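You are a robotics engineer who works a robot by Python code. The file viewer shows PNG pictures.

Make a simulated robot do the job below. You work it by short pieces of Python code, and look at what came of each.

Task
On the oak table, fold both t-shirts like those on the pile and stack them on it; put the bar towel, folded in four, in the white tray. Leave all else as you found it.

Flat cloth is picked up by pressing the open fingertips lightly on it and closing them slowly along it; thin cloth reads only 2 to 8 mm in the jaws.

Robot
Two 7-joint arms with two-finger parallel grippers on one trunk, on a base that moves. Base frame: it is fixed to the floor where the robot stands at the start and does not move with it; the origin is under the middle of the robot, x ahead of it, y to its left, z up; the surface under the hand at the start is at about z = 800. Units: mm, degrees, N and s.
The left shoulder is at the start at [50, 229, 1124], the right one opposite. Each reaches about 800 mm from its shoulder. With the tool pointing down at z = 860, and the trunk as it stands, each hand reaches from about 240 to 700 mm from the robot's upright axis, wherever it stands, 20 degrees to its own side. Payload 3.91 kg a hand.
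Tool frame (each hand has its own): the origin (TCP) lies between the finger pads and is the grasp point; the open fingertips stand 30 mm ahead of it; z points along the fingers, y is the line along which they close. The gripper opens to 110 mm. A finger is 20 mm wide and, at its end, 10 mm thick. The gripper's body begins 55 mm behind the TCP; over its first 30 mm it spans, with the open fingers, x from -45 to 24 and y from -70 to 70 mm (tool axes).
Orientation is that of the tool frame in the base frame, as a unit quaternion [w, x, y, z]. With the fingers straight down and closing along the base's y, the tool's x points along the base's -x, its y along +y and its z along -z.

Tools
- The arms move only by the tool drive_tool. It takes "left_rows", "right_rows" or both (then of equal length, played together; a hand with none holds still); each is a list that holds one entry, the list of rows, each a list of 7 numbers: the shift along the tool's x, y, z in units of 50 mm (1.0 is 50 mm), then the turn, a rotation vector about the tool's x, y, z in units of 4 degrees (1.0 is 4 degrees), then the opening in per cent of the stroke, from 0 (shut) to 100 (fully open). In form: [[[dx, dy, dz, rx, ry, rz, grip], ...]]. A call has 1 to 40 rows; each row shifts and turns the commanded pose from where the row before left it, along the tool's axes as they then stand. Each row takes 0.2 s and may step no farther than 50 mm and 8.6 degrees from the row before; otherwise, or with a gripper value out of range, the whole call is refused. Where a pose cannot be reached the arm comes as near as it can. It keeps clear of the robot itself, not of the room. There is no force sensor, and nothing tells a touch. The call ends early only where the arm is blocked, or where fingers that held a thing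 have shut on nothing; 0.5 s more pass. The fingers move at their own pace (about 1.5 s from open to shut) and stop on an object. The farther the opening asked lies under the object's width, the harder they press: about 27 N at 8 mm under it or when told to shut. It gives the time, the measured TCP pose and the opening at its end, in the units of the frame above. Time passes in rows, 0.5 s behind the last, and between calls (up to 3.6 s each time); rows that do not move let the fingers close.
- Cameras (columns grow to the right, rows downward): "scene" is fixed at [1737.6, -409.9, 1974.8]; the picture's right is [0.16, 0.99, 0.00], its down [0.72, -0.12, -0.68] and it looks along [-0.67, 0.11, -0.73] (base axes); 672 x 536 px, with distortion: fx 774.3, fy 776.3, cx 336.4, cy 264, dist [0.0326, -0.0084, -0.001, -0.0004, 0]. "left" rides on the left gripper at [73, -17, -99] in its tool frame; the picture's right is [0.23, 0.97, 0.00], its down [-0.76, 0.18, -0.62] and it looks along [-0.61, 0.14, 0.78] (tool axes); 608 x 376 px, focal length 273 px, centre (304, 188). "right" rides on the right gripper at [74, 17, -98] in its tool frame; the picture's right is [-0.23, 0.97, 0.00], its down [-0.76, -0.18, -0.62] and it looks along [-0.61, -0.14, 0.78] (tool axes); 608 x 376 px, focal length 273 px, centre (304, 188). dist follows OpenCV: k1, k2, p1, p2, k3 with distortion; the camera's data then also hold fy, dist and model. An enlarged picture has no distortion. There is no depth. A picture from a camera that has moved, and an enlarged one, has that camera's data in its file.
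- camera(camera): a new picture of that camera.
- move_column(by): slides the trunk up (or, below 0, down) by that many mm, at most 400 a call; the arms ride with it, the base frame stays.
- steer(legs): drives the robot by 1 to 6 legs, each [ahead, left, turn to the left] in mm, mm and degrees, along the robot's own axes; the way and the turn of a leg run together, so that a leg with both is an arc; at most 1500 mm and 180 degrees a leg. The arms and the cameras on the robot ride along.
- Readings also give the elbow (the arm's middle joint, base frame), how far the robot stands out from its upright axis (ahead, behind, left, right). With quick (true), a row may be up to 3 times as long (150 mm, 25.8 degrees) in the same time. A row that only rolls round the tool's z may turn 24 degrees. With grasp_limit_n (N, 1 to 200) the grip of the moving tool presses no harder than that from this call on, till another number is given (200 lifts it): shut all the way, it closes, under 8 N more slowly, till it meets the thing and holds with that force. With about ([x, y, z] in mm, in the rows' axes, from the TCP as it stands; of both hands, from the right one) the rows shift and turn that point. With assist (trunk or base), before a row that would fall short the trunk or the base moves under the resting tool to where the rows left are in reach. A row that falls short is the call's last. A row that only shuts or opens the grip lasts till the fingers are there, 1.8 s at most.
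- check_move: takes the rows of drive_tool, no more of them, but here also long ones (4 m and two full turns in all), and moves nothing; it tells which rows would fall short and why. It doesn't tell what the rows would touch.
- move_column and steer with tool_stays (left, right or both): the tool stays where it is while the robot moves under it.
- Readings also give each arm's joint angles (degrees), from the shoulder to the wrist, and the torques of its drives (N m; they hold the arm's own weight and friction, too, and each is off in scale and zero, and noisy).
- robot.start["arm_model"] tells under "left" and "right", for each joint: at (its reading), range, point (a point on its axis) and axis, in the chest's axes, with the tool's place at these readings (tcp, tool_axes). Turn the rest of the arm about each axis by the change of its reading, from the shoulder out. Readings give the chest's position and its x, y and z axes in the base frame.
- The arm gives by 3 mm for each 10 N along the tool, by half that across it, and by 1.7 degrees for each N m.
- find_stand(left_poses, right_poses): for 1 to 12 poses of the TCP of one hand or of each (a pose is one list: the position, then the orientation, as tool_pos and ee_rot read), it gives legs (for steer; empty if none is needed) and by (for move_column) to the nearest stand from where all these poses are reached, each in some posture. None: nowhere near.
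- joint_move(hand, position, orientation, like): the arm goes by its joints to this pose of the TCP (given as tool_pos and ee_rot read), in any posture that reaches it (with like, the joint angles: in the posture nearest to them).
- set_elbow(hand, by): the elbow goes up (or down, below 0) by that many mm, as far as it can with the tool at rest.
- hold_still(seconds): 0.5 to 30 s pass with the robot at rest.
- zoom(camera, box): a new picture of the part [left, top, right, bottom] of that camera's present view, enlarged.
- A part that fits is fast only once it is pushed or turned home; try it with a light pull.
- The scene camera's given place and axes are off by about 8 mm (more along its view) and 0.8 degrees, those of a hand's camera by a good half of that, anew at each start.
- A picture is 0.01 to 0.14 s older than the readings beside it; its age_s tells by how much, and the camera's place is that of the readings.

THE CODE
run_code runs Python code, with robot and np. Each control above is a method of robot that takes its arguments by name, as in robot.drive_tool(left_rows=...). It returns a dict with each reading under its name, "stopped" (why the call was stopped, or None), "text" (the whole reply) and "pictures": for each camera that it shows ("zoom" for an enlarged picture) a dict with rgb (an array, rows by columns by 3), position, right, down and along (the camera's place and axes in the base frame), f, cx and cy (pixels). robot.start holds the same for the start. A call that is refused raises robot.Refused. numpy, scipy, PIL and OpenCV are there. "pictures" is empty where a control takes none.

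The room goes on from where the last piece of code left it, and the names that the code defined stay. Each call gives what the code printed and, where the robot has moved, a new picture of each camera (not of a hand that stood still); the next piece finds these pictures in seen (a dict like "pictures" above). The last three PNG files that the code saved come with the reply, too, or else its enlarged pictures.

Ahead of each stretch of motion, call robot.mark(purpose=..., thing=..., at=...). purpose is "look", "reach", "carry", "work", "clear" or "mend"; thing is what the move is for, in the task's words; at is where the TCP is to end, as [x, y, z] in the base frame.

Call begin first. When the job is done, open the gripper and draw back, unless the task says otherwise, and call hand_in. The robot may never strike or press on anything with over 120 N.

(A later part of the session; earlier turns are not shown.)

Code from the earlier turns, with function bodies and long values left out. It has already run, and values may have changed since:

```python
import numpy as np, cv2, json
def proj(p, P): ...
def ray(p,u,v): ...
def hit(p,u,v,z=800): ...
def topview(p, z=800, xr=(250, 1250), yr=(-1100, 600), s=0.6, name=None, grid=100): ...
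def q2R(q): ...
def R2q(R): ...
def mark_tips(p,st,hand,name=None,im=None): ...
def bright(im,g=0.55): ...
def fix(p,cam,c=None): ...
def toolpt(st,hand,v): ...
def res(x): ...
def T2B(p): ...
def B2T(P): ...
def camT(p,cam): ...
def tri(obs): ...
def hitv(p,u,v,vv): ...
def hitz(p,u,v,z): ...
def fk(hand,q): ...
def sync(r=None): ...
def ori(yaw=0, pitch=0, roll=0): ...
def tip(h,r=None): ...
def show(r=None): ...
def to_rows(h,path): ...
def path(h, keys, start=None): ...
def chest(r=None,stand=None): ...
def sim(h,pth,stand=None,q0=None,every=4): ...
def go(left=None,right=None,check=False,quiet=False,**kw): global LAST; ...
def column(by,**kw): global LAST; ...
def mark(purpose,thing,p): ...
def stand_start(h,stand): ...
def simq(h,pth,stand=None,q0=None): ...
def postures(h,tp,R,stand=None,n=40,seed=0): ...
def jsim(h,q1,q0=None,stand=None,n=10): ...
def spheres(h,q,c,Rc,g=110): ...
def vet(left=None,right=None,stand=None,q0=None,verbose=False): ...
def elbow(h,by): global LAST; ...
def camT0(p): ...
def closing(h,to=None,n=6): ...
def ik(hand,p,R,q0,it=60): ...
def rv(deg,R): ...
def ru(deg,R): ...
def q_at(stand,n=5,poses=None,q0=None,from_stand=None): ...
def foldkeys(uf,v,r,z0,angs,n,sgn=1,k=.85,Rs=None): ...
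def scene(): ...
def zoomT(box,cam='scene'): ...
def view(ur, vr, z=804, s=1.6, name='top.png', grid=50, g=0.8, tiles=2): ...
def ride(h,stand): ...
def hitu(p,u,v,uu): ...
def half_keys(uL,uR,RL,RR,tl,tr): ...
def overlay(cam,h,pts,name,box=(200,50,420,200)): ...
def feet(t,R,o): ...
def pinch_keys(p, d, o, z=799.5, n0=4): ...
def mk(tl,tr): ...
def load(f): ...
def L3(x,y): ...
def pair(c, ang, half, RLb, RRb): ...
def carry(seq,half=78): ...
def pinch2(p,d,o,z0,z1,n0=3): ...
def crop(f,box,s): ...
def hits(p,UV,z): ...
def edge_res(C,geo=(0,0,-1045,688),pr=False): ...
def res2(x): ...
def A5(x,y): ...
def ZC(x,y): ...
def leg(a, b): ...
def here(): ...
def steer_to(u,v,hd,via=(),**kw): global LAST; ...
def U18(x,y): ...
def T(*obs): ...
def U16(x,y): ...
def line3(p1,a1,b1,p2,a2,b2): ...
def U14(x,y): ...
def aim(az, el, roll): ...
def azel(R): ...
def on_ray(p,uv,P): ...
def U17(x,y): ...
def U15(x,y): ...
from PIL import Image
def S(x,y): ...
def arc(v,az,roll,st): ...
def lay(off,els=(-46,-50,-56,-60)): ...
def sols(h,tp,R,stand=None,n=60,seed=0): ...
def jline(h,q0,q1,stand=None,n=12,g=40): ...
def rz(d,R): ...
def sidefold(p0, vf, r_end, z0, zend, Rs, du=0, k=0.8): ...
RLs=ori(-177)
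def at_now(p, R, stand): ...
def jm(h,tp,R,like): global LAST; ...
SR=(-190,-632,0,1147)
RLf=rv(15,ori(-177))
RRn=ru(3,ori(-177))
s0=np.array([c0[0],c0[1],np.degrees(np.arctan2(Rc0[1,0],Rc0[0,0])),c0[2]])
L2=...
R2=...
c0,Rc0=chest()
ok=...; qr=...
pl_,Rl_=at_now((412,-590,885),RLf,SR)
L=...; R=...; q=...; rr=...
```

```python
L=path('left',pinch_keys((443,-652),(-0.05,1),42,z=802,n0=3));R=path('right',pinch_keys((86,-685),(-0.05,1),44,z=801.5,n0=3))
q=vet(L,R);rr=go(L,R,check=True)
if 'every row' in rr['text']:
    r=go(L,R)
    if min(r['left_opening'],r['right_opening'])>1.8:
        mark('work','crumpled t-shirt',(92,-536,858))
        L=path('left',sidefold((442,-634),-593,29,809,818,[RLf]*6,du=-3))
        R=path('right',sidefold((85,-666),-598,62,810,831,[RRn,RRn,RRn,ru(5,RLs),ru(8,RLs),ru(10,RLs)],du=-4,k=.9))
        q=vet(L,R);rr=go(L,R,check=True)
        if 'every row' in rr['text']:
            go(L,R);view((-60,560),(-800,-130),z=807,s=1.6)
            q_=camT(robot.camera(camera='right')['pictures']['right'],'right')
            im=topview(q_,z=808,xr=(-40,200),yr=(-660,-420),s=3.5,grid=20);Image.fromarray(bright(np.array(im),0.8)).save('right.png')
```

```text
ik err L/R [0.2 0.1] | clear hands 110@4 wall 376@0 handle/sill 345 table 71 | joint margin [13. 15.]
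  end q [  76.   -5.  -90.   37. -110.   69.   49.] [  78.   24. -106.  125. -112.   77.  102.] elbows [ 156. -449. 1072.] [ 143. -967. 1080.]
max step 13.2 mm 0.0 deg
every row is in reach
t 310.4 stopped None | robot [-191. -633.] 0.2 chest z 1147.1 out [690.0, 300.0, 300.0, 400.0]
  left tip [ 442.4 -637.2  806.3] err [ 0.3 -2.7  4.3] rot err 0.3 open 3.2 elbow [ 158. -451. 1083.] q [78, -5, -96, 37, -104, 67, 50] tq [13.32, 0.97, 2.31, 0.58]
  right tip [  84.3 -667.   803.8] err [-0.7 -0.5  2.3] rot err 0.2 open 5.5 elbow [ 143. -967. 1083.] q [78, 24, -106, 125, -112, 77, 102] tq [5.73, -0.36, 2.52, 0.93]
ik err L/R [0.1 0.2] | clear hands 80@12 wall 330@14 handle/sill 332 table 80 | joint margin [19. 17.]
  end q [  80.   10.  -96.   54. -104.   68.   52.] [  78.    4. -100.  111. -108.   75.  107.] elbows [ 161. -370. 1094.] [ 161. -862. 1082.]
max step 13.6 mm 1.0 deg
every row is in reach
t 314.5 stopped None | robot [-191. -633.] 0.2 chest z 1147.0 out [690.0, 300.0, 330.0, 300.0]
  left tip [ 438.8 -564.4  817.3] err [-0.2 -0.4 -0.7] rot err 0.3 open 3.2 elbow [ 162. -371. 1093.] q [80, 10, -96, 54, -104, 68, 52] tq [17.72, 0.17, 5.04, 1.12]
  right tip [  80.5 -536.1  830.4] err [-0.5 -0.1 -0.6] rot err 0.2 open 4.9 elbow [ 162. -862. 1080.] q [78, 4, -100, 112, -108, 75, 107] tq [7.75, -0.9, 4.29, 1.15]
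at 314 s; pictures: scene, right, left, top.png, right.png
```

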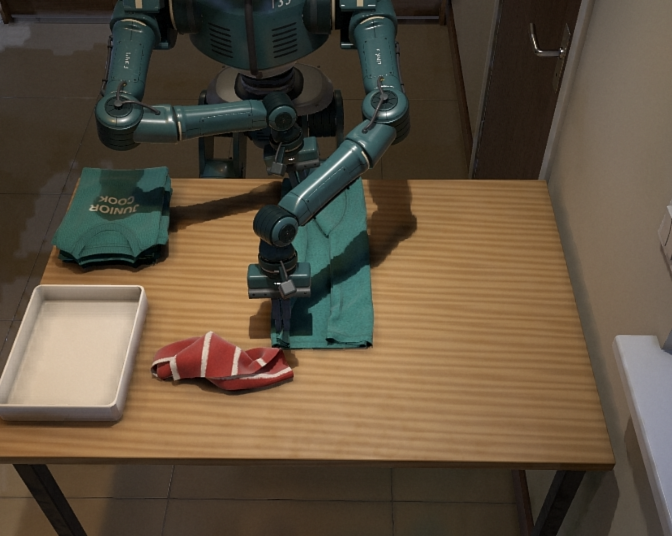

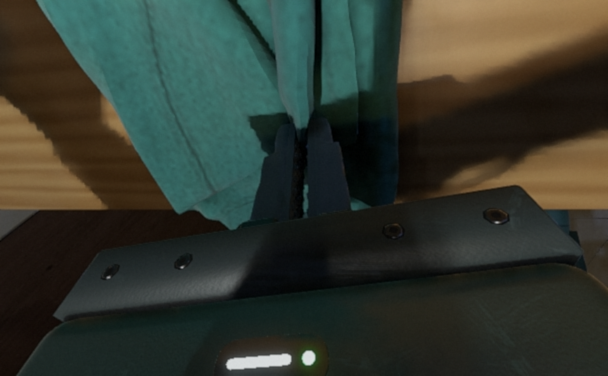

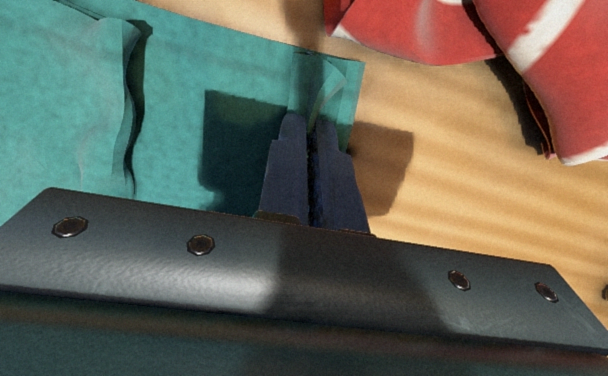

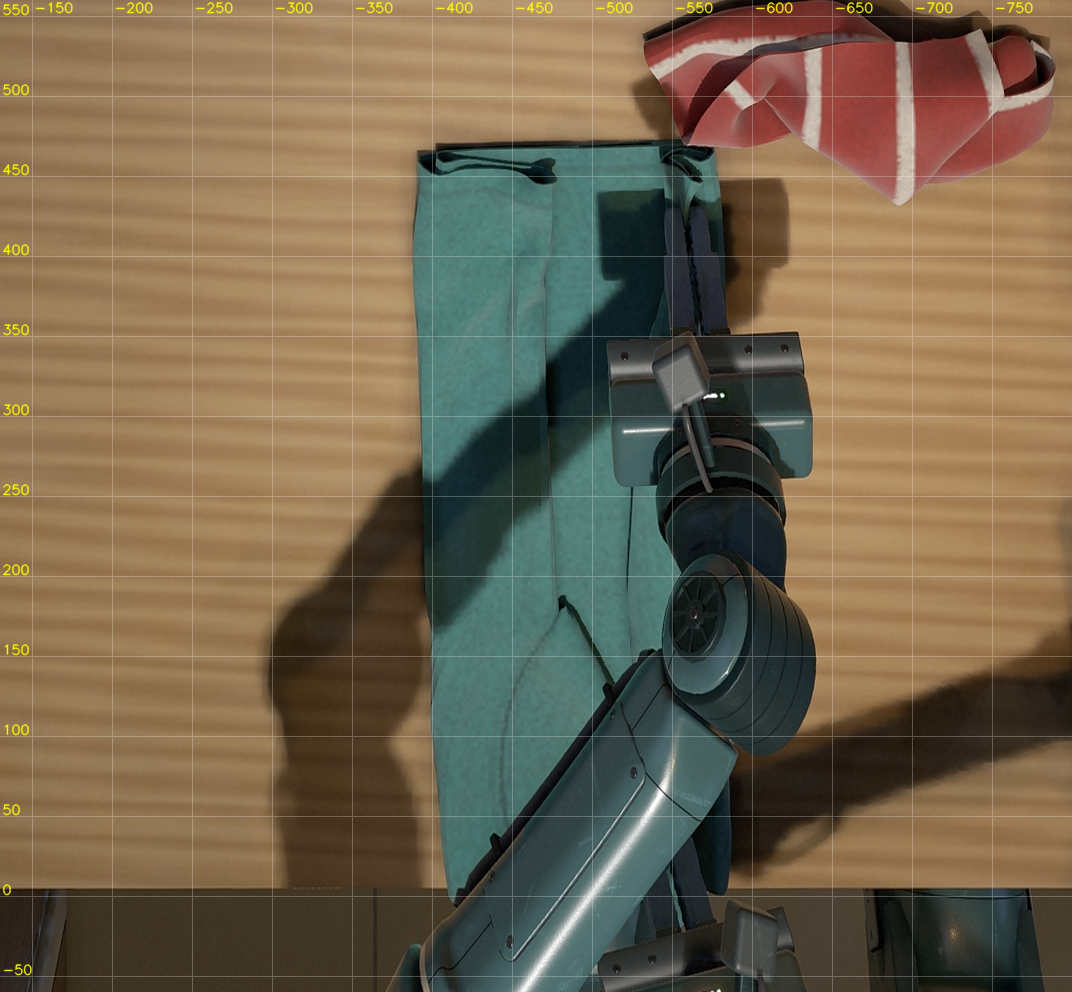

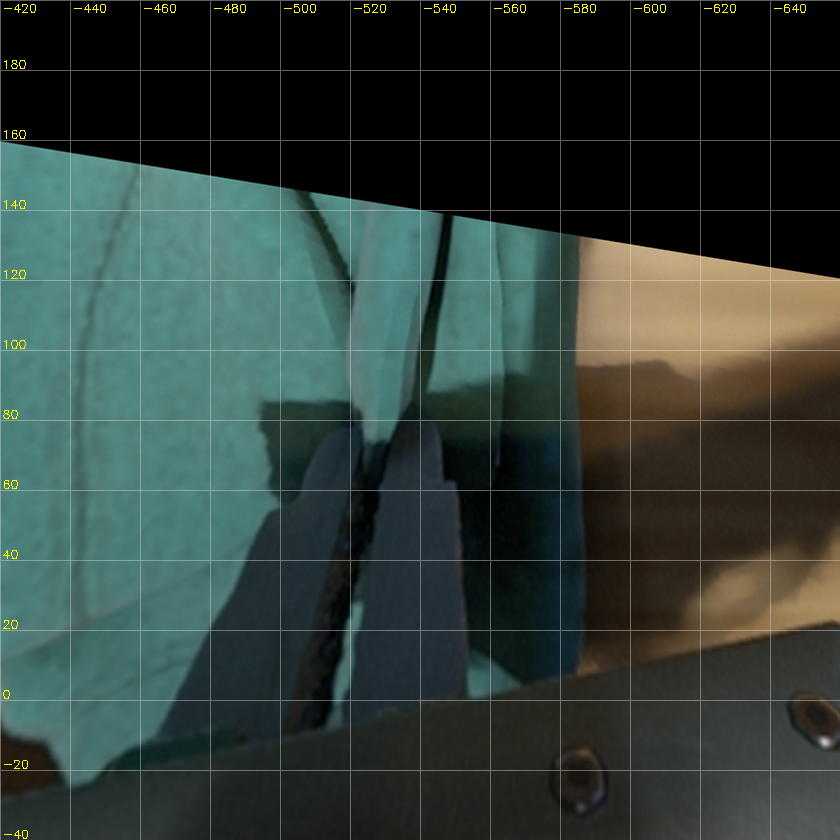

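```python
mark('clear','crumpled t-shirt',(84,-490,905))
L=path('left',[(3,(439,-571,814),None,None),(3,(441,-562,815),None,22),(5,(452,-517,817),None,22),(3,(425,-510,872),None,30)])
R=path('right',[(3,(80,-549,820),None,None),(3,(80,-537,823),None,28),(5,(84,-490,825),ru(12,RLs),30),(3,(84,-495,875),None,40)])
q=vet(L,R);rr=go(L,R,check=True)
if 'every row' in rr['text']:
    go(L,R);view((-60,560),(-800,-130),z=807,s=1.6)
    z=zoomT((255,290,380,360));Image.fromarray(bright(z['rgb'],0.6)).resize((1150,920),Image.LANCZOS).save('b.png')
    q_=camT(robot.camera(camera='right')['pictures']['right'],'right')
    im=topview(q_,z=810,xr=(-40,200),yr=(-630,-370),s=3.5,grid=20);Image.fromarray(bright(np.array(im),0.8)).save('right.png')
```

```text
ik err L/R [0.2 0.1] | clear hands 87@9 wall 270@13 handle/sill 320 table 83 | joint margin [31. 20.]
  end q [  86.   22.  -95.   69. -103.   73.   53.] [  81.   -2.  -94.  107. -104.   78.  107.] elbows [ 152. -305. 1124.] [ 164. -831. 1098.]
max step 28.3 mm 0.4 deg
every row is in reach
t 317.8 stopped None | robot [-191. -633.] 0.2 chest z 1146.5 out [680.0, 300.0, 390.0, 300.0]
  left tip [ 425.1 -509.9  871.6] err [ 0.1  0.1 -0.4] rot err 0.1 open 30.2 elbow [ 151. -305. 1123.] q [86, 22, -95, 69, -103, 73, 53] tq [16.52, -0.03, 5.99, 0.8]
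  right tip [  84.  -495.2  875.1] err [ 0.  -0.2  0.1] rot err 0.2 open 40.3 elbow [ 164. -831. 1100.] q [82, -2, -94, 107, -103, 77, 107] tq [7.3, -0.85, 4.38, 0.5]
at 318 s; pictures: scene, right, left, top.png, b.png, right.png
```

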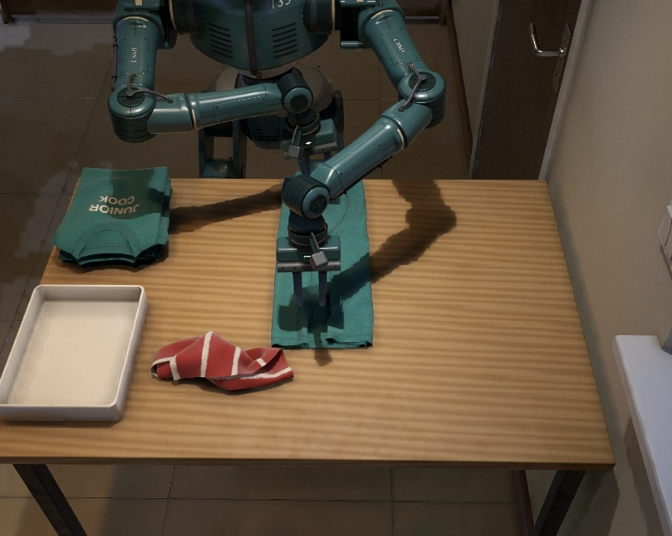

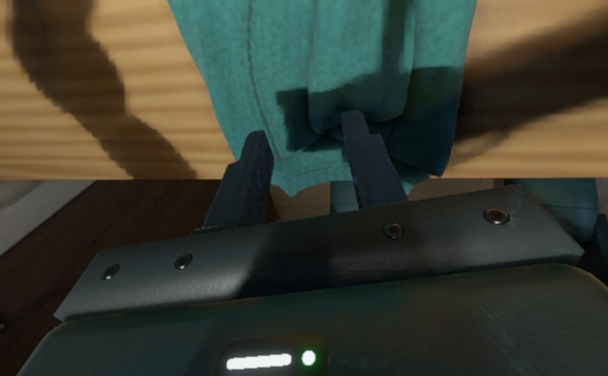

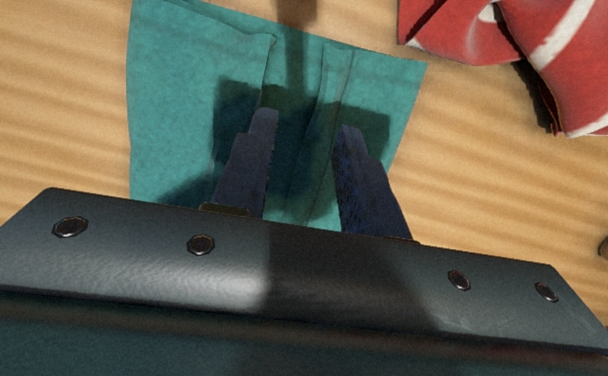

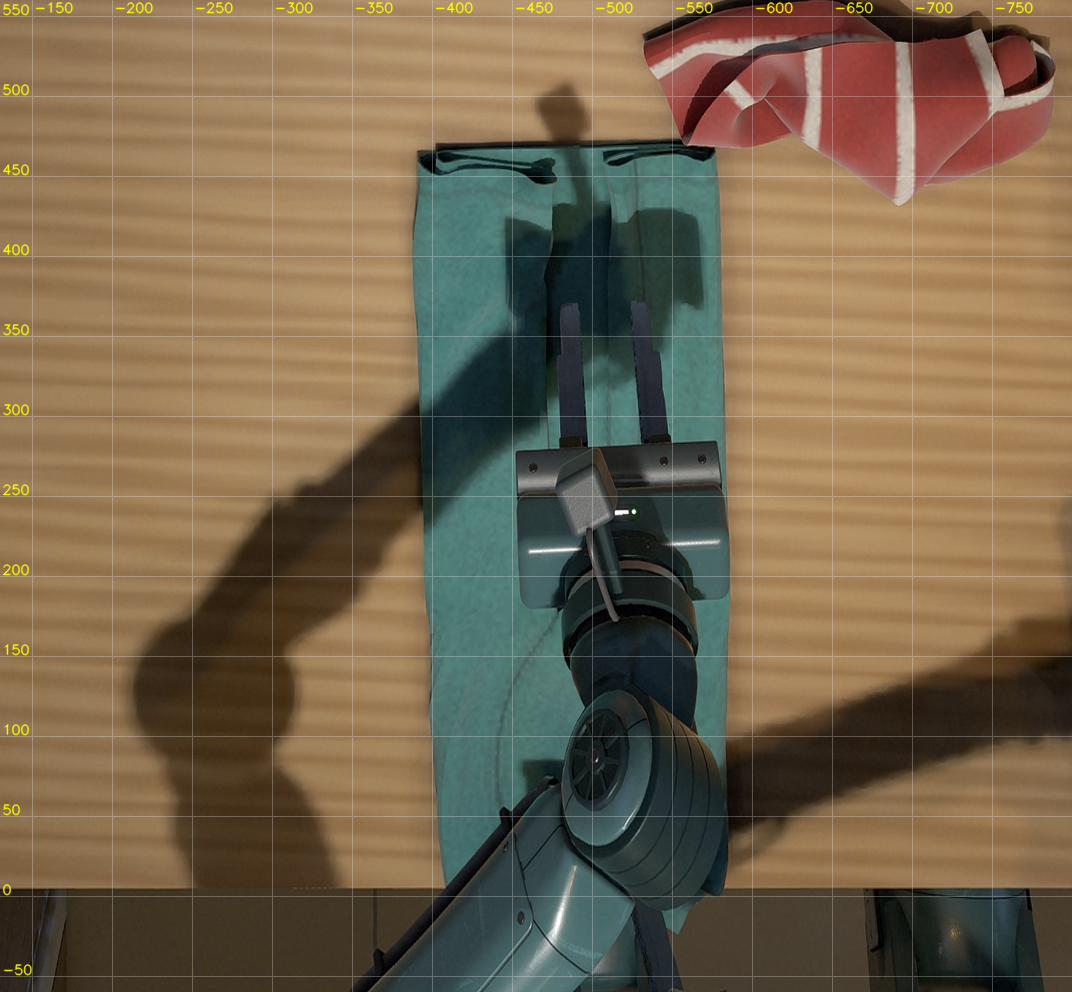

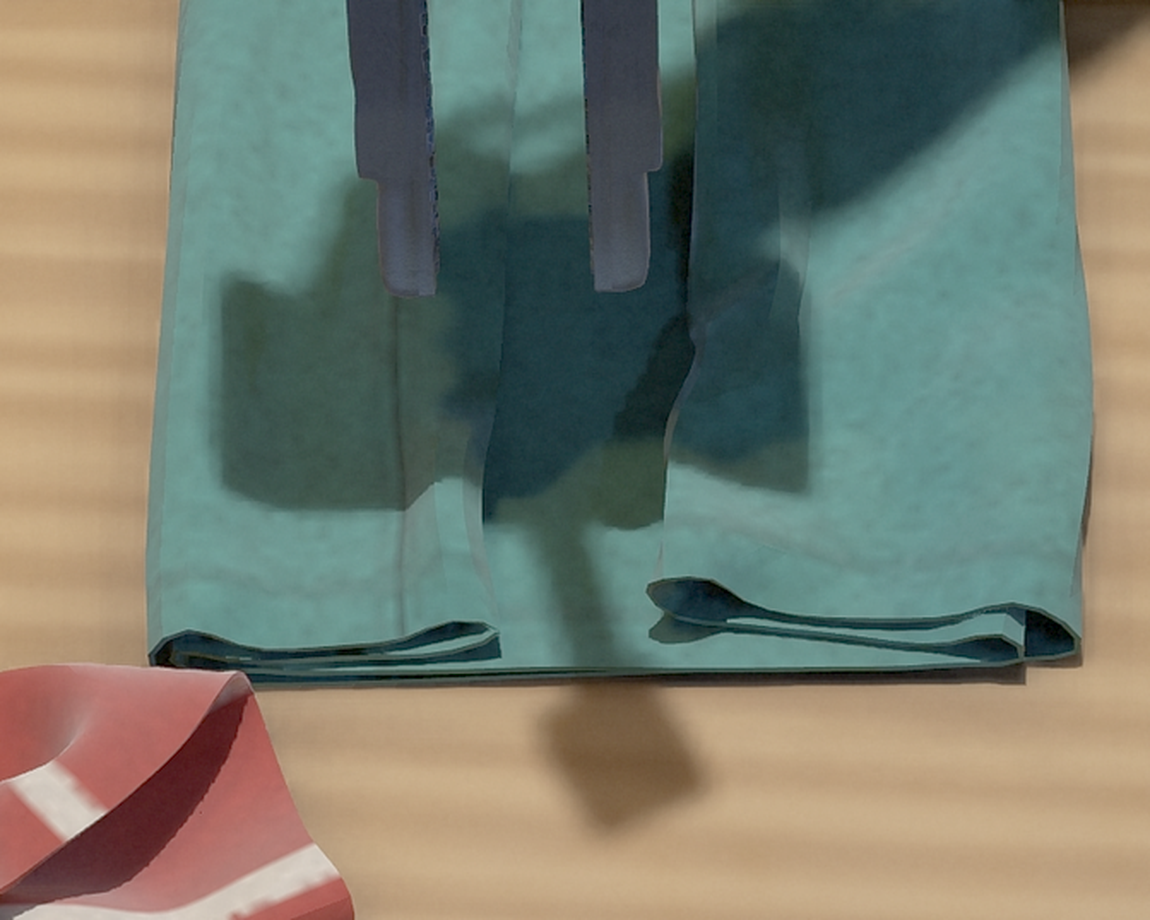

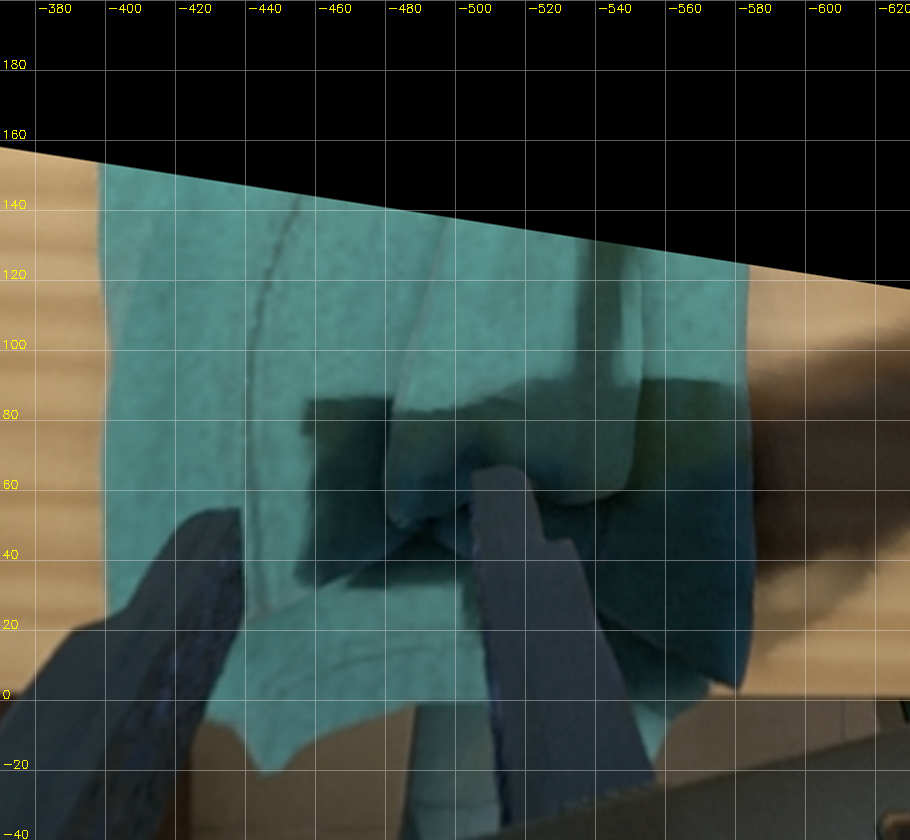

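```python
SH=(-275,-580,0,1147)
RLh=ru(-6,rv(3,ori(-88.6)));RRh=ru(14,rv(3,ori(-88.6)))
l0=ride('left',SH);r0=ride('right',SH)
L=path('left',[(6,(190,-410,885),None,None),(6,(14,-424,835),RLh,46)],start=l0);L=[(p,Rr,g) for (p,_,g),(_,Rr,_) in zip(L,path('left',[(12,(14,-424,835),RLh,46)],start=l0))]
R=path('right',[(6,(10,-560,870),None,None),(6,(12,-566,835),RRh,46)],start=r0);R=[(p,Rr,g) for (p,_,g),(_,Rr,_) in zip(R,path('right',[(12,(12,-566,835),RRh,46)],start=r0))]
q=vet(L,R,stand=SH,verbose=True)
ks=[(3,30,803),(5,30,900),(4,45,1000),(4,150,1015),(4,235,930),(4,290,830),(3,345,825)]
L2=path('left',[(n,(u,-424,z),RLh,0) for n,u,z in ks],start=L[-1]);R2=path('right',[(n,(u,-566,z),RRh,0) for n,u,z in ks],start=R[-1])
vet(L2,R2,stand=SH,q0=q);
```

```text
0 [  0.   0. 105. 196. 237. 141.  40.  26.] [  61. -231. 1127.] [  83. -807. 1104.] [  86.   26.  -94.   77. -103.   75.   63.] [  82.    3.  -95.  112. -103.   77.  100.]
1 [  0.   0. 115. 175. 225. 141.  38.  27.] [  51. -210. 1129.] [  82. -834. 1109.] [  87.   31.  -94.   83. -103.   77.   73.] [  83.    8.  -96.  117. -104.   76.   92.]
2 [  0.   0. 121. 156. 213. 141.  36.  23.] [  41. -191. 1129.] [  80. -858. 1113.] [  87.   35.  -94.   90. -103.   79.   82.] [  84.   13.  -97.  121. -104.   75.   84.]
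3 [  0.   0. 121. 140. 201. 140.  35.  20.] [  30. -175. 1129.] [  77. -878. 1117.] [  86.   38.  -93.   96. -102.   80.   92.] [  85.   16.  -98.  124. -104.   74.   77.]
4 [  0.   0. 116. 126. 188. 140.  34.  18.] [  20. -161. 1129.] [  73. -891. 1121.] [  86.   41.  -93.  102. -102.   81.  102.] [  86.   19.  -99.  126. -105.   73.   69.]
5 [  0.   0. 107. 114. 177. 139.  33.  18.] [  10. -149. 1127.] [  72. -897. 1124.] [  85.   44.  -92.  108. -102.   82.  112.] [  86.   20. -100.  126. -105.   72.   61.]
6 [  0.   0.  92. 104. 166. 137.  31.  17.] [   1. -139. 1125.] [  72. -899. 1126.] [  85.   47.  -92.  113. -102.   82.  122.] [  87.   21. -101.  127. -106.   71.   54.]
7 [  0.   0.  79.  94. 154. 134.  25.  17.] [  -9. -129. 1121.] [  71. -901. 1127.] [  83.   49.  -92.  119. -102.   82.  133.] [  87.   21. -102.  127. -107.   70.   47.]
8 [  0.   0.  69.  87. 125. 128.  20.  17.] [ -25. -122. 1085.] [  71. -902. 1127.] [  72.   51.  -81.  124. -106.   87.  142.] [  87.   21. -104.  127. -108.   69.   40.]
9 [  0.   0.  61.  84.  97. 121.  15.  17.] [ -44. -119. 1048.] [  71. -902. 1126.] [  60.   52.  -71.  129. -111.   92.  150.] [  87.   21. -105.  127. -109.   67.   33.]
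10 [  0.   0.  57.  86.  75. 113.  10.  17.] [ -67. -121. 1010.] [  71. -902. 1126.] [  46.   51.  -61.  134. -116.   97.  158.] [  87.   21. -107.  127. -111.   66.   26.]
11 [  0.   0.  55.  95.  66. 105.   5.  18.] [ -97. -130.  970.] [  71. -901. 1125.] [  33.   48.  -52.  139. -123.  102.  164.] [  87.   21. -109.  126. -112.   64.   20.]
ik err L/R [0.  0.2] | clear hands 55@11 wall 84@9 handle/sill 66 table 105 | joint margin [ 5. 17.]
  end q [  33.   48.  -52.  139. -123.  102.  164.] [  87.   21. -109.  126. -112.   64.   20.] elbows [ -97. -130.  970.] [  71. -901. 1125.]
ik err L/R [11.5  0.1] | clear hands 55@0 wall 78@12 handle/sill 82 table 73 | joint margin [ 1. 17.]
  end q [  88.   18. -111.   50.  -73.   67.  120.] [ 80.  -4. -95.  30. -81.  69. -60.] elbows [  75. -274. 1130.] [  78. -769. 1093.]
at 318 s; pictures: none, as the robot has not moved
```

```python
def smooth(h,keys,start=None):
    # positions through the keys, the turn spread evenly over the whole way
    a=path(h,keys,start=start);n=sum(k[0] for k in keys);b=path(h,[(n,keys[-1][1],keys[-1][2],keys[-1][3])],start=start)
    return [(p,Rr,g) for (p,_,_),(_,Rr,g) in zip(a,b)]
for SH,yl in [((-300,-560,0,1147),-96),((-295,-550,5,1147),-96),((-290,-570,8,1147),-96),((-300,-540,0,1147),-96)]:
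    print(SH)
    RLh=ru(-6,rv(3,ori(yl)));RRh=ru(14,rv(3,ori(-88.6)))
    l0=ride('left',SH);r0=ride('right',SH)
    L=smooth('left',[(6,(190,-405,885),None,None),(6,(14,-424,835),RLh,46)],start=l0)
    R=smooth('right',[(6,(10,-560,870),None,None),(6,(12,-566,835),RRh,46)],start=r0)
    q=vet(L,R,stand=SH)
    ks=[(3,30,803,0),(5,30,900,0),(4,45,1000,0),(4,150,1015,3),(4,235,930,6),(4,285,830,9),(3,335,825,14)]
    L2=path('left',[(n,(u,-424,z),rv(a,RLh),0) for n,u,z,a in ks],start=L[-1]);R2=path('right',[(n,(u,-566,z),rv(a,RRh),0) for n,u,z,a in ks],start=R[-1])
    vet(L2,R2,stand=SH,q0=q);
```

```text
(-300, -560, 0, 1147)
ik err L/R [0.  0.2] | clear hands 56@11 wall 83@9 handle/sill 69 table 105 | joint margin [11. 19.]
  end q [  37.   43.  -55.  133. -122.  102.  157.] [  86.   26. -107.  125. -110.   64.   12.] elbows [ -96. -131.  965.] [  36. -909. 1122.]
ik err L/R [0.2 0.1] | clear hands 56@24 wall 73@9 handle/sill 76 table 73 | joint margin [ 5. 19.]
  end q [  90.   22. -113.   64.  -87.   52.  128.] [ 81.   9. -98.  54. -94.  55. -46.] elbows [  45. -233. 1139.] [  55. -816. 1097.]
(-295, -550, 5, 1147)
ik err L/R [0.  0.2] | clear hands 54@10 wall 91@9 handle/sill 72 table 105 | joint margin [11. 13.]
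  end q [  42.   36.  -60.  130. -123.  104.  156.] [  86.   34. -109.  131. -113.   64.   16.] elbows [ -99. -134.  959.] [  55. -905. 1123.]
ik err L/R [0.2 0.1] | clear hands 56@26 wall 73@9 handle/sill 76 table 73 | joint margin [ 5. 13.]
  end q [  89.   12. -113.   57.  -85.   53.  125.] [  83.   20. -101.   66.  -96.   54.  -39.] elbows [  36. -242. 1134.] [  77. -834. 1105.]
(-290, -570, 8, 1147)
ik err L/R [0.  0.2] | clear hands 53@10 wall 94@10 handle/sill 60 table 105 | joint margin [15. 12.]
  end q [  46.   38.  -64.  129. -120.  100.  154.] [  86.   32. -109.  131. -115.   65.   22.] elbows [-111. -134.  976.] [  81. -899. 1124.]
ik err L/R [0.2 0.1] | clear hands 56@26 wall 78@9 handle/sill 66 table 73 | joint margin [ 9. 12.]
  end q [  89.   11. -113.   55.  -83.   53.  121.] [  83.   22. -102.   70.  -98.   54.  -34.] elbows [  27. -255. 1132.] [  94. -848. 1109.]
(-300, -540, 0, 1147)
ik err L/R [0.1 0.2] | clear hands 56@11 wall 81@9 handle/sill 80 table 105 | joint margin [10. 16.]
  end q [  38.   38.  -56.  132. -124.  105.  159.] [  86.   30. -107.  127. -110.   63.   10.] elbows [ -86. -132.  953.] [  26. -910. 1122.]
ik err L/R [0.2 0.1] | clear hands 56@24 wall 70@10 handle/sill 85 table 73 | joint margin [ 2. 17.]
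  end q [  90.   19. -114.   63.  -87.   53.  130.] [ 81.  12. -99.  57. -94.  55. -46.] elbows [  49. -227. 1138.] [  54. -814. 1098.]
at 318 s; pictures: none, as the robot has not moved
```

```python
SH=(-292,-572,8,1147)
RLh=ru(-6,rv(3,ori(-99)));RRh=ru(14,rv(3,ori(-88.6)))
mark('reach','crumpled t-shirt',(12,-495,835))
r=steer_to(*SH[:3])
L=smooth('left',[(6,(170,-385,885),None,None),(6,(18,-424,835),RLh,46)])
R=smooth('right',[(6,(8,-550,870),None,None),(6,(14,-566,835),RRh,46)])
q=vet(L,R);rr=go(L,R,check=True)
view((-60,560),(-800,-130),z=807,s=1.6)
```

```text
t 319.3 stopped None | robot [-294. -572.] 7.5 chest z 1146.9 out [680.0, 300.0, 390.0, 300.0]
  left tip [ 301.6 -369.2  871.8] err [0. 0. 0.] rot err 0.0 open 30.2 elbow [   4. -202. 1123.] q [86, 22, -95, 69, -103, 73, 53] tq [16.97, 0.23, 5.81, 0.95]
  right tip [ -38.4 -398.9  875. ] err [0. 0. 0.] rot err 0.0 open 40.3 elbow [  84. -721. 1100.] q [82, -2, -94, 107, -103, 77, 107] tq [7.15, -0.38, 4.47, 0.7]
ik err L/R [0.2 0.2] | clear hands 56@11 wall 84@9 handle/sill 59 table 105 | joint margin [16. 14.]
  end q [  47.   39.  -65.  128. -119.   99.  151.] [  87.   32. -109.  130. -114.   64.   20.] elbows [-109. -133.  982.] [  75. -901. 1125.]
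max step 37.3 mm 6.8 deg
every row is in reach
at 319 s; pictures: scene, right, left, top.png
```

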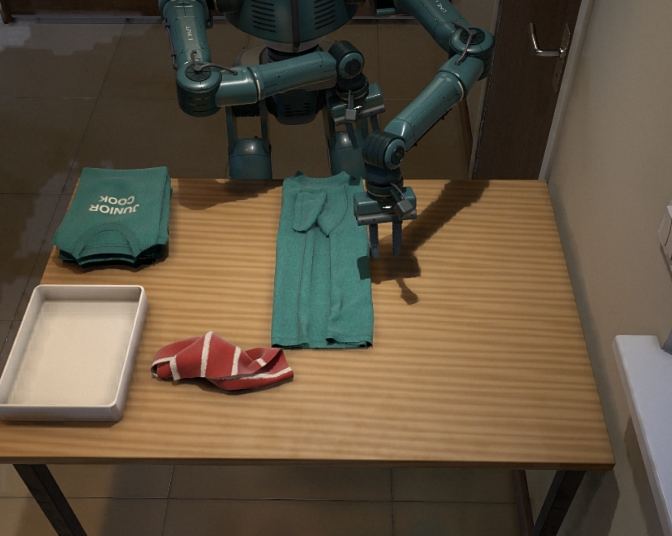

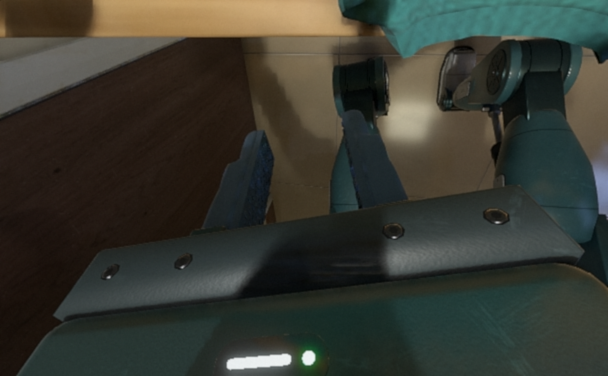

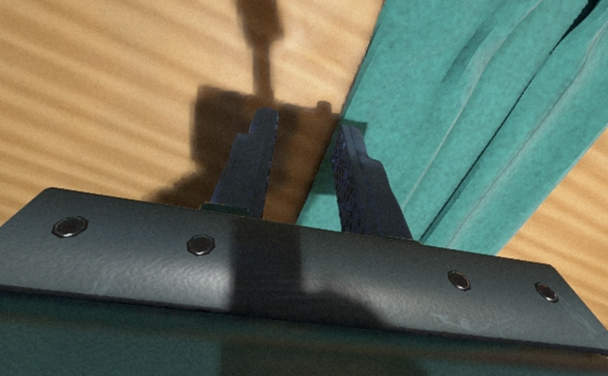

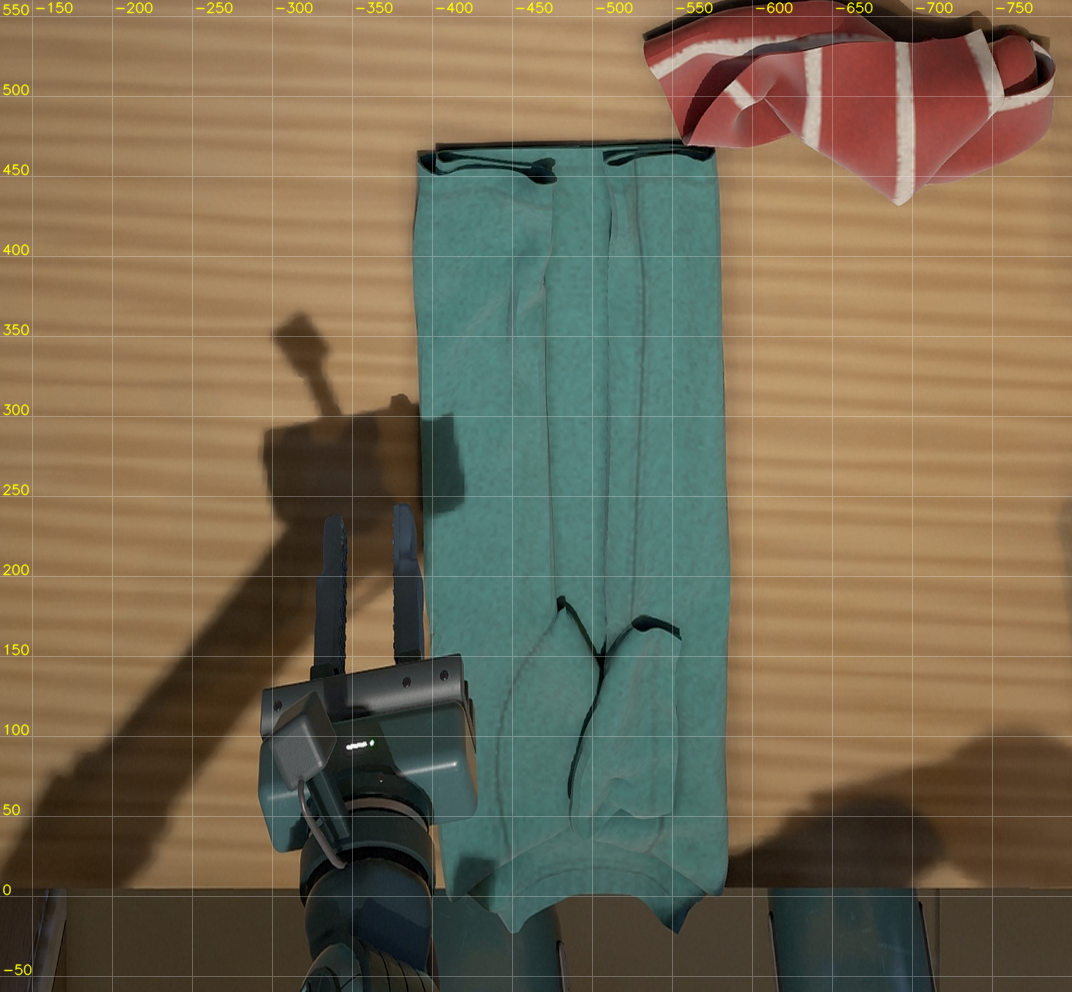

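```python
go(L,R)
for h in ('left','right'):
    p_=tip(h);q_=camT(robot.camera(camera=h)['pictures'][h],h)
    im=topview(q_,z=806,xr=(-60,100),yr=(round(p_[1],-1)-80,round(p_[1],-1)+80),s=5,grid=20)
    Image.fromarray(bright(np.array(im),0.6)).save(h+'.png')
```

```text
t 322.6 stopped None | robot [-295. -572.] 7.5 chest z 1146.4 out [380.0, 300.0, 490.0, 440.0]
  left tip [  18.  -424.3  835.4] err [ 0.  -0.3  0.4] rot err 0.2 open 45.5 elbow [ -71. -112. 1082.] q [75, 43, -94, 128, -109, 79, 160] tq [10.41, 0.56, 5.16, 2.45]
  right tip [  13.1 -566.2  835. ] err [-0.9 -0.2 -0. ] rot err 0.2 open 46.4 elbow [  75. -902. 1124.] q [87, 32, -109, 130, -114, 64, 20] tq [6.88, 0.64, 3.68, 0.86]
at 323 s; pictures: scene, right, left, left.png, right.png
```

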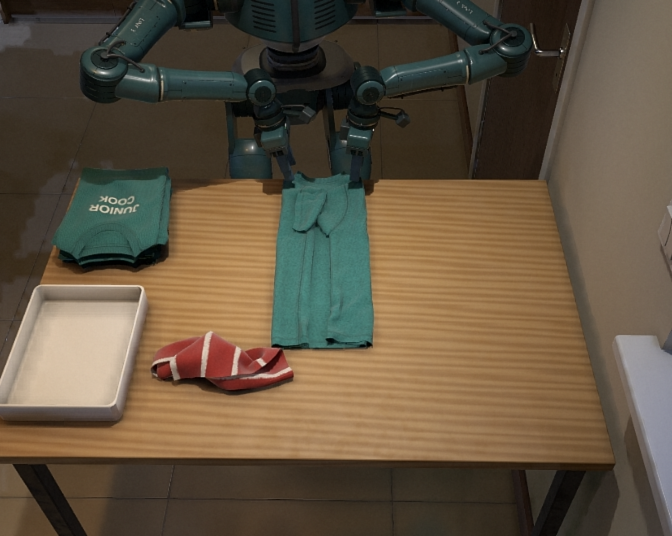

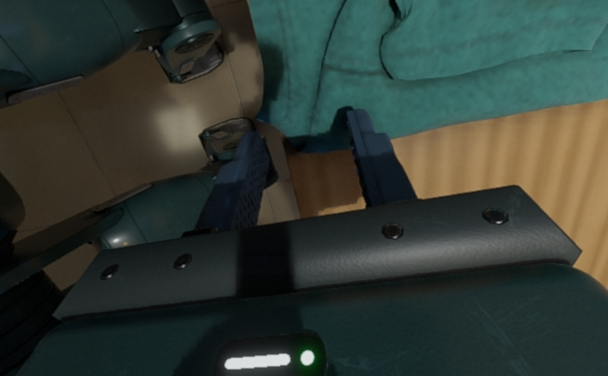

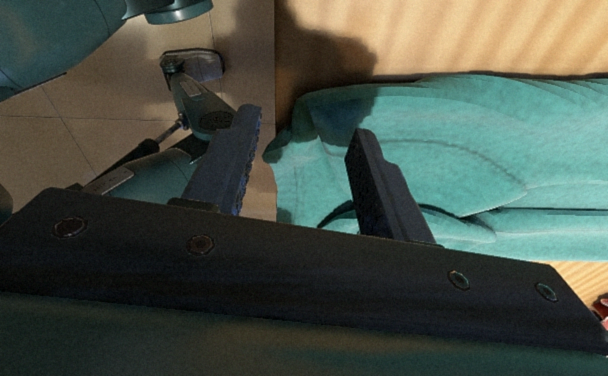

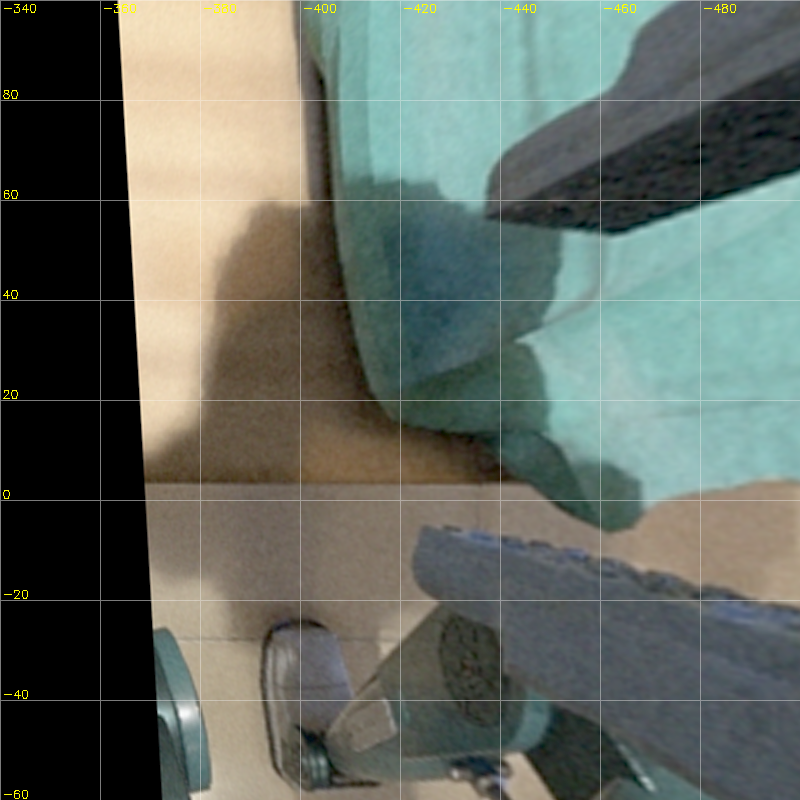

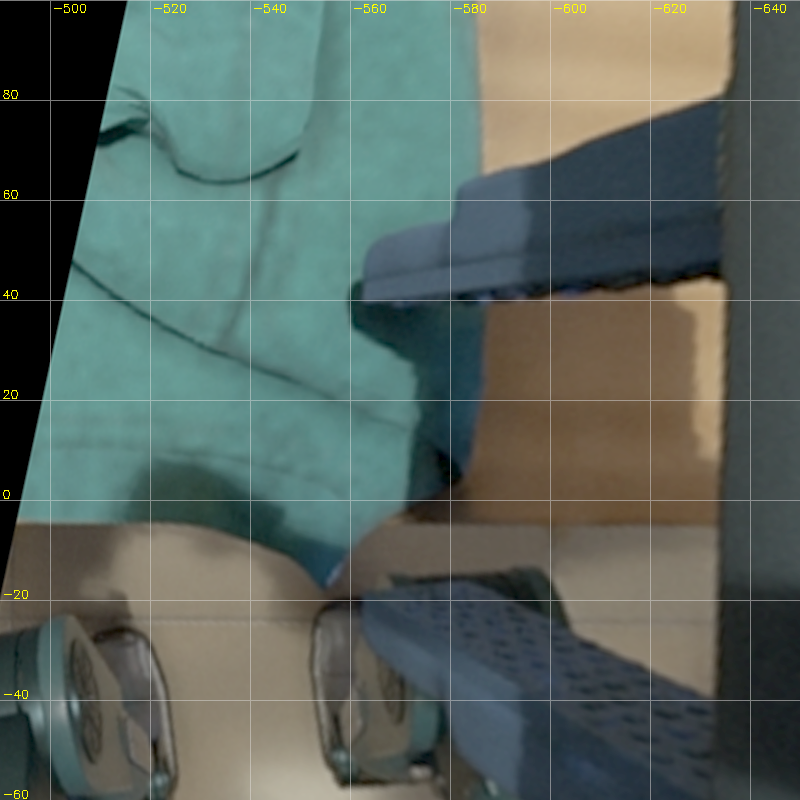

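```python
L=path('left',pinch_keys((28,-428),(0.99,-0.15),46,z=801.5,n0=3));R=path('right',pinch_keys((20,-566),(1,0.02),46,z=803,n0=3))
q=vet(L,R);rr=go(L,R,check=True)
if 'every row' in rr['text']:
    r=go(L,R)
    z=zoomT((265,150,385,240));Image.fromarray(bright(z['rgb'],0.6)).resize((1150,920),Image.LANCZOS).save('b.png')
```

```text
ik err L/R [0.1 0.2] | clear hands 49@9 wall 82@0 handle/sill 59 table 73 | joint margin [15. 15.]
  end q [  43.   35.  -63.  119. -125.   97.  145.] [  84.   32. -111.  123. -115.   60.   15.] elbows [-110. -152.  959.] [  74. -901. 1110.]
max step 11.7 mm 0.0 deg
every row is in reach
t 325.0 stopped None | robot [-295. -572.] 7.5 chest z 1146.2 out [410.0, 300.0, 470.0, 440.0]
  left tip [  45.9 -432.1  806.6] err [-1.4 -1.2  5.1] rot err 0.3 open 7.5 elbow [ -61. -127. 1066.] q [72, 39, -95, 120, -112, 76, 156] tq [8.85, 1.45, 2.94, 0.65]
  right tip [  37.2 -564.7  806. ] err [-2.3  1.   3. ] rot err 0.2 open 6.4 elbow [  73. -902. 1108.] q [83, 32, -110, 124, -115, 61, 15] tq [6.62, 0.31, 2.47, 0.01]
at 325 s; pictures: scene, right, left, b.png
```

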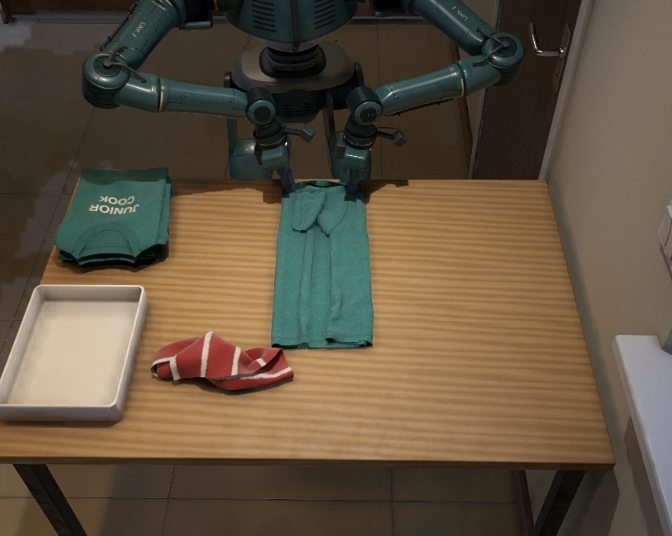

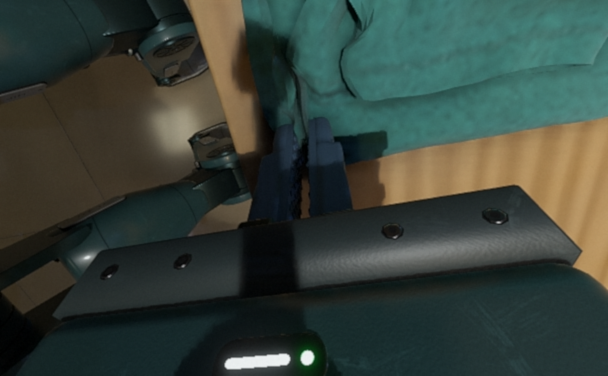

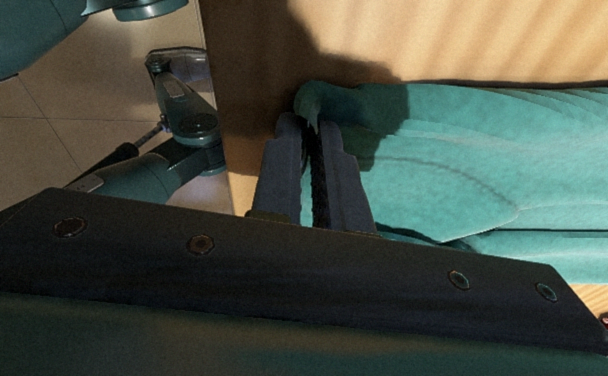

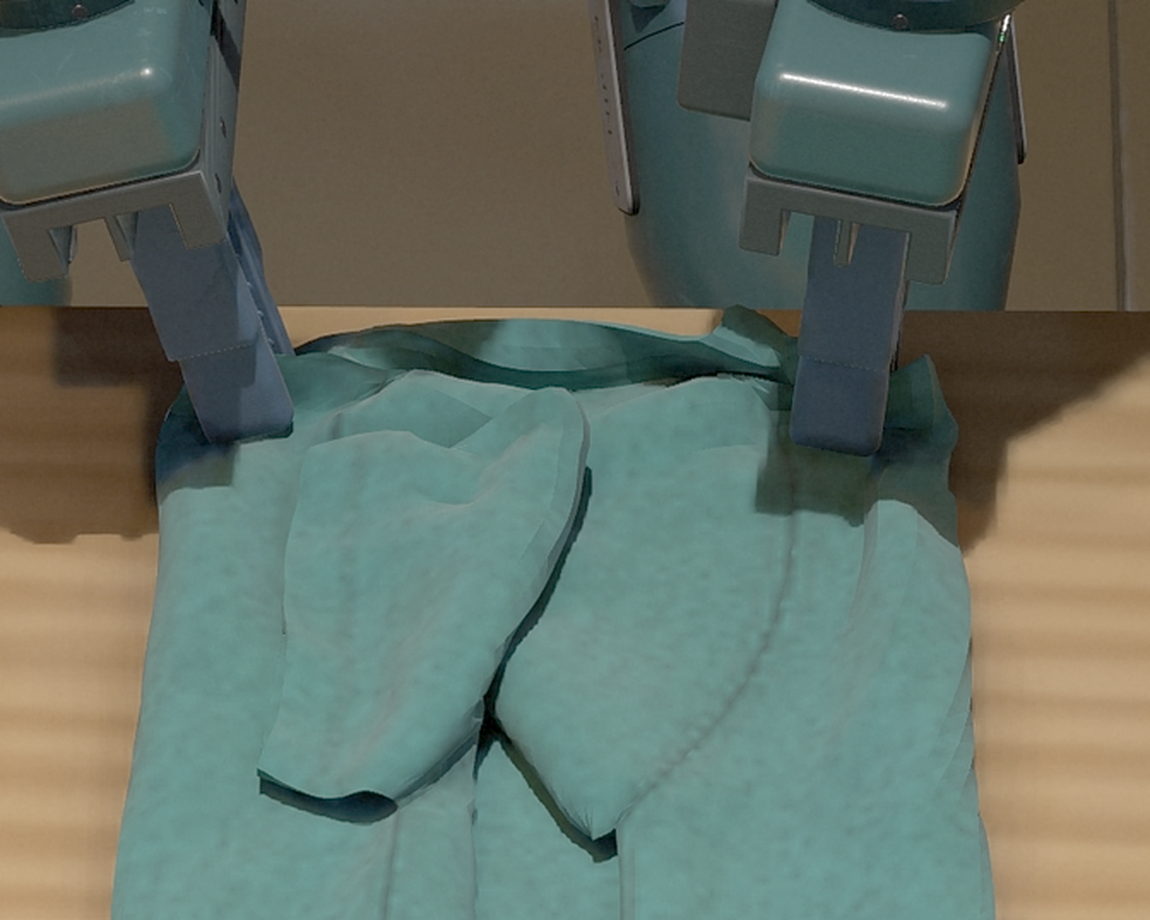

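```python
mark('work','crumpled t-shirt',(290,-492,858))
ks=[(3,0,845,-2),(4,0,925,-7),(5,8,1005,-12)]
L=path('left',[(n,(47+du,-429,z),rv(a,RLh),0) for n,du,z,a in ks]);R=path('right',[(n,(39+du,-564,z),rv(a,RRh),0) for n,du,z,a in ks])
q=vet(L,R);rr=go(L,R,check=True)
if 'every row' in rr['text']:
    r=go(L,R);view((-60,560),(-800,-130),z=807,s=1.6)
    z=zoomT((250,90,400,300));Image.fromarray(bright(z['rgb'],0.6)).resize((1344,1076),Image.LANCZOS).save('b.png')
```

```text
ik err L/R [0.2 0. ] | clear hands 48@11 wall 91@6 handle/sill 73 table 85 | joint margin [18. 19.]
  end q [ 125.   32. -117.  111.  -53.   73.  139.] [102.  35. -90. 118. -69.  78.  -0.] elbows [ -68. -161. 1296.] [  62. -917. 1203.]
max step 21.3 mm 1.3 deg
every row is in reach
t 328.5 stopped None | robot [-295. -572.] 7.5 chest z 1146.9 out [450.0, 300.0, 460.0, 450.0]
  left tip [  54.8 -429.1 1004.4] err [-0.2 -0.1 -0.6] rot err 0.3 open 4.9 elbow [ -37. -138. 1164.] q [93, 36, -80, 111, -73, 98, 152] tq [12.47, 0.61, 5.94, 0.42]
  right tip [  47.6 -563.8 1004.2] err [ 0.6  0.2 -0.8] rot err 0.2 open 4.6 elbow [  64. -916. 1205.] q [103, 35, -90, 118, -69, 77, 0] tq [7.78, -0.22, 4.13, -1.45]
at 329 s; pictures: scene, right, left, top.png, b.png
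```

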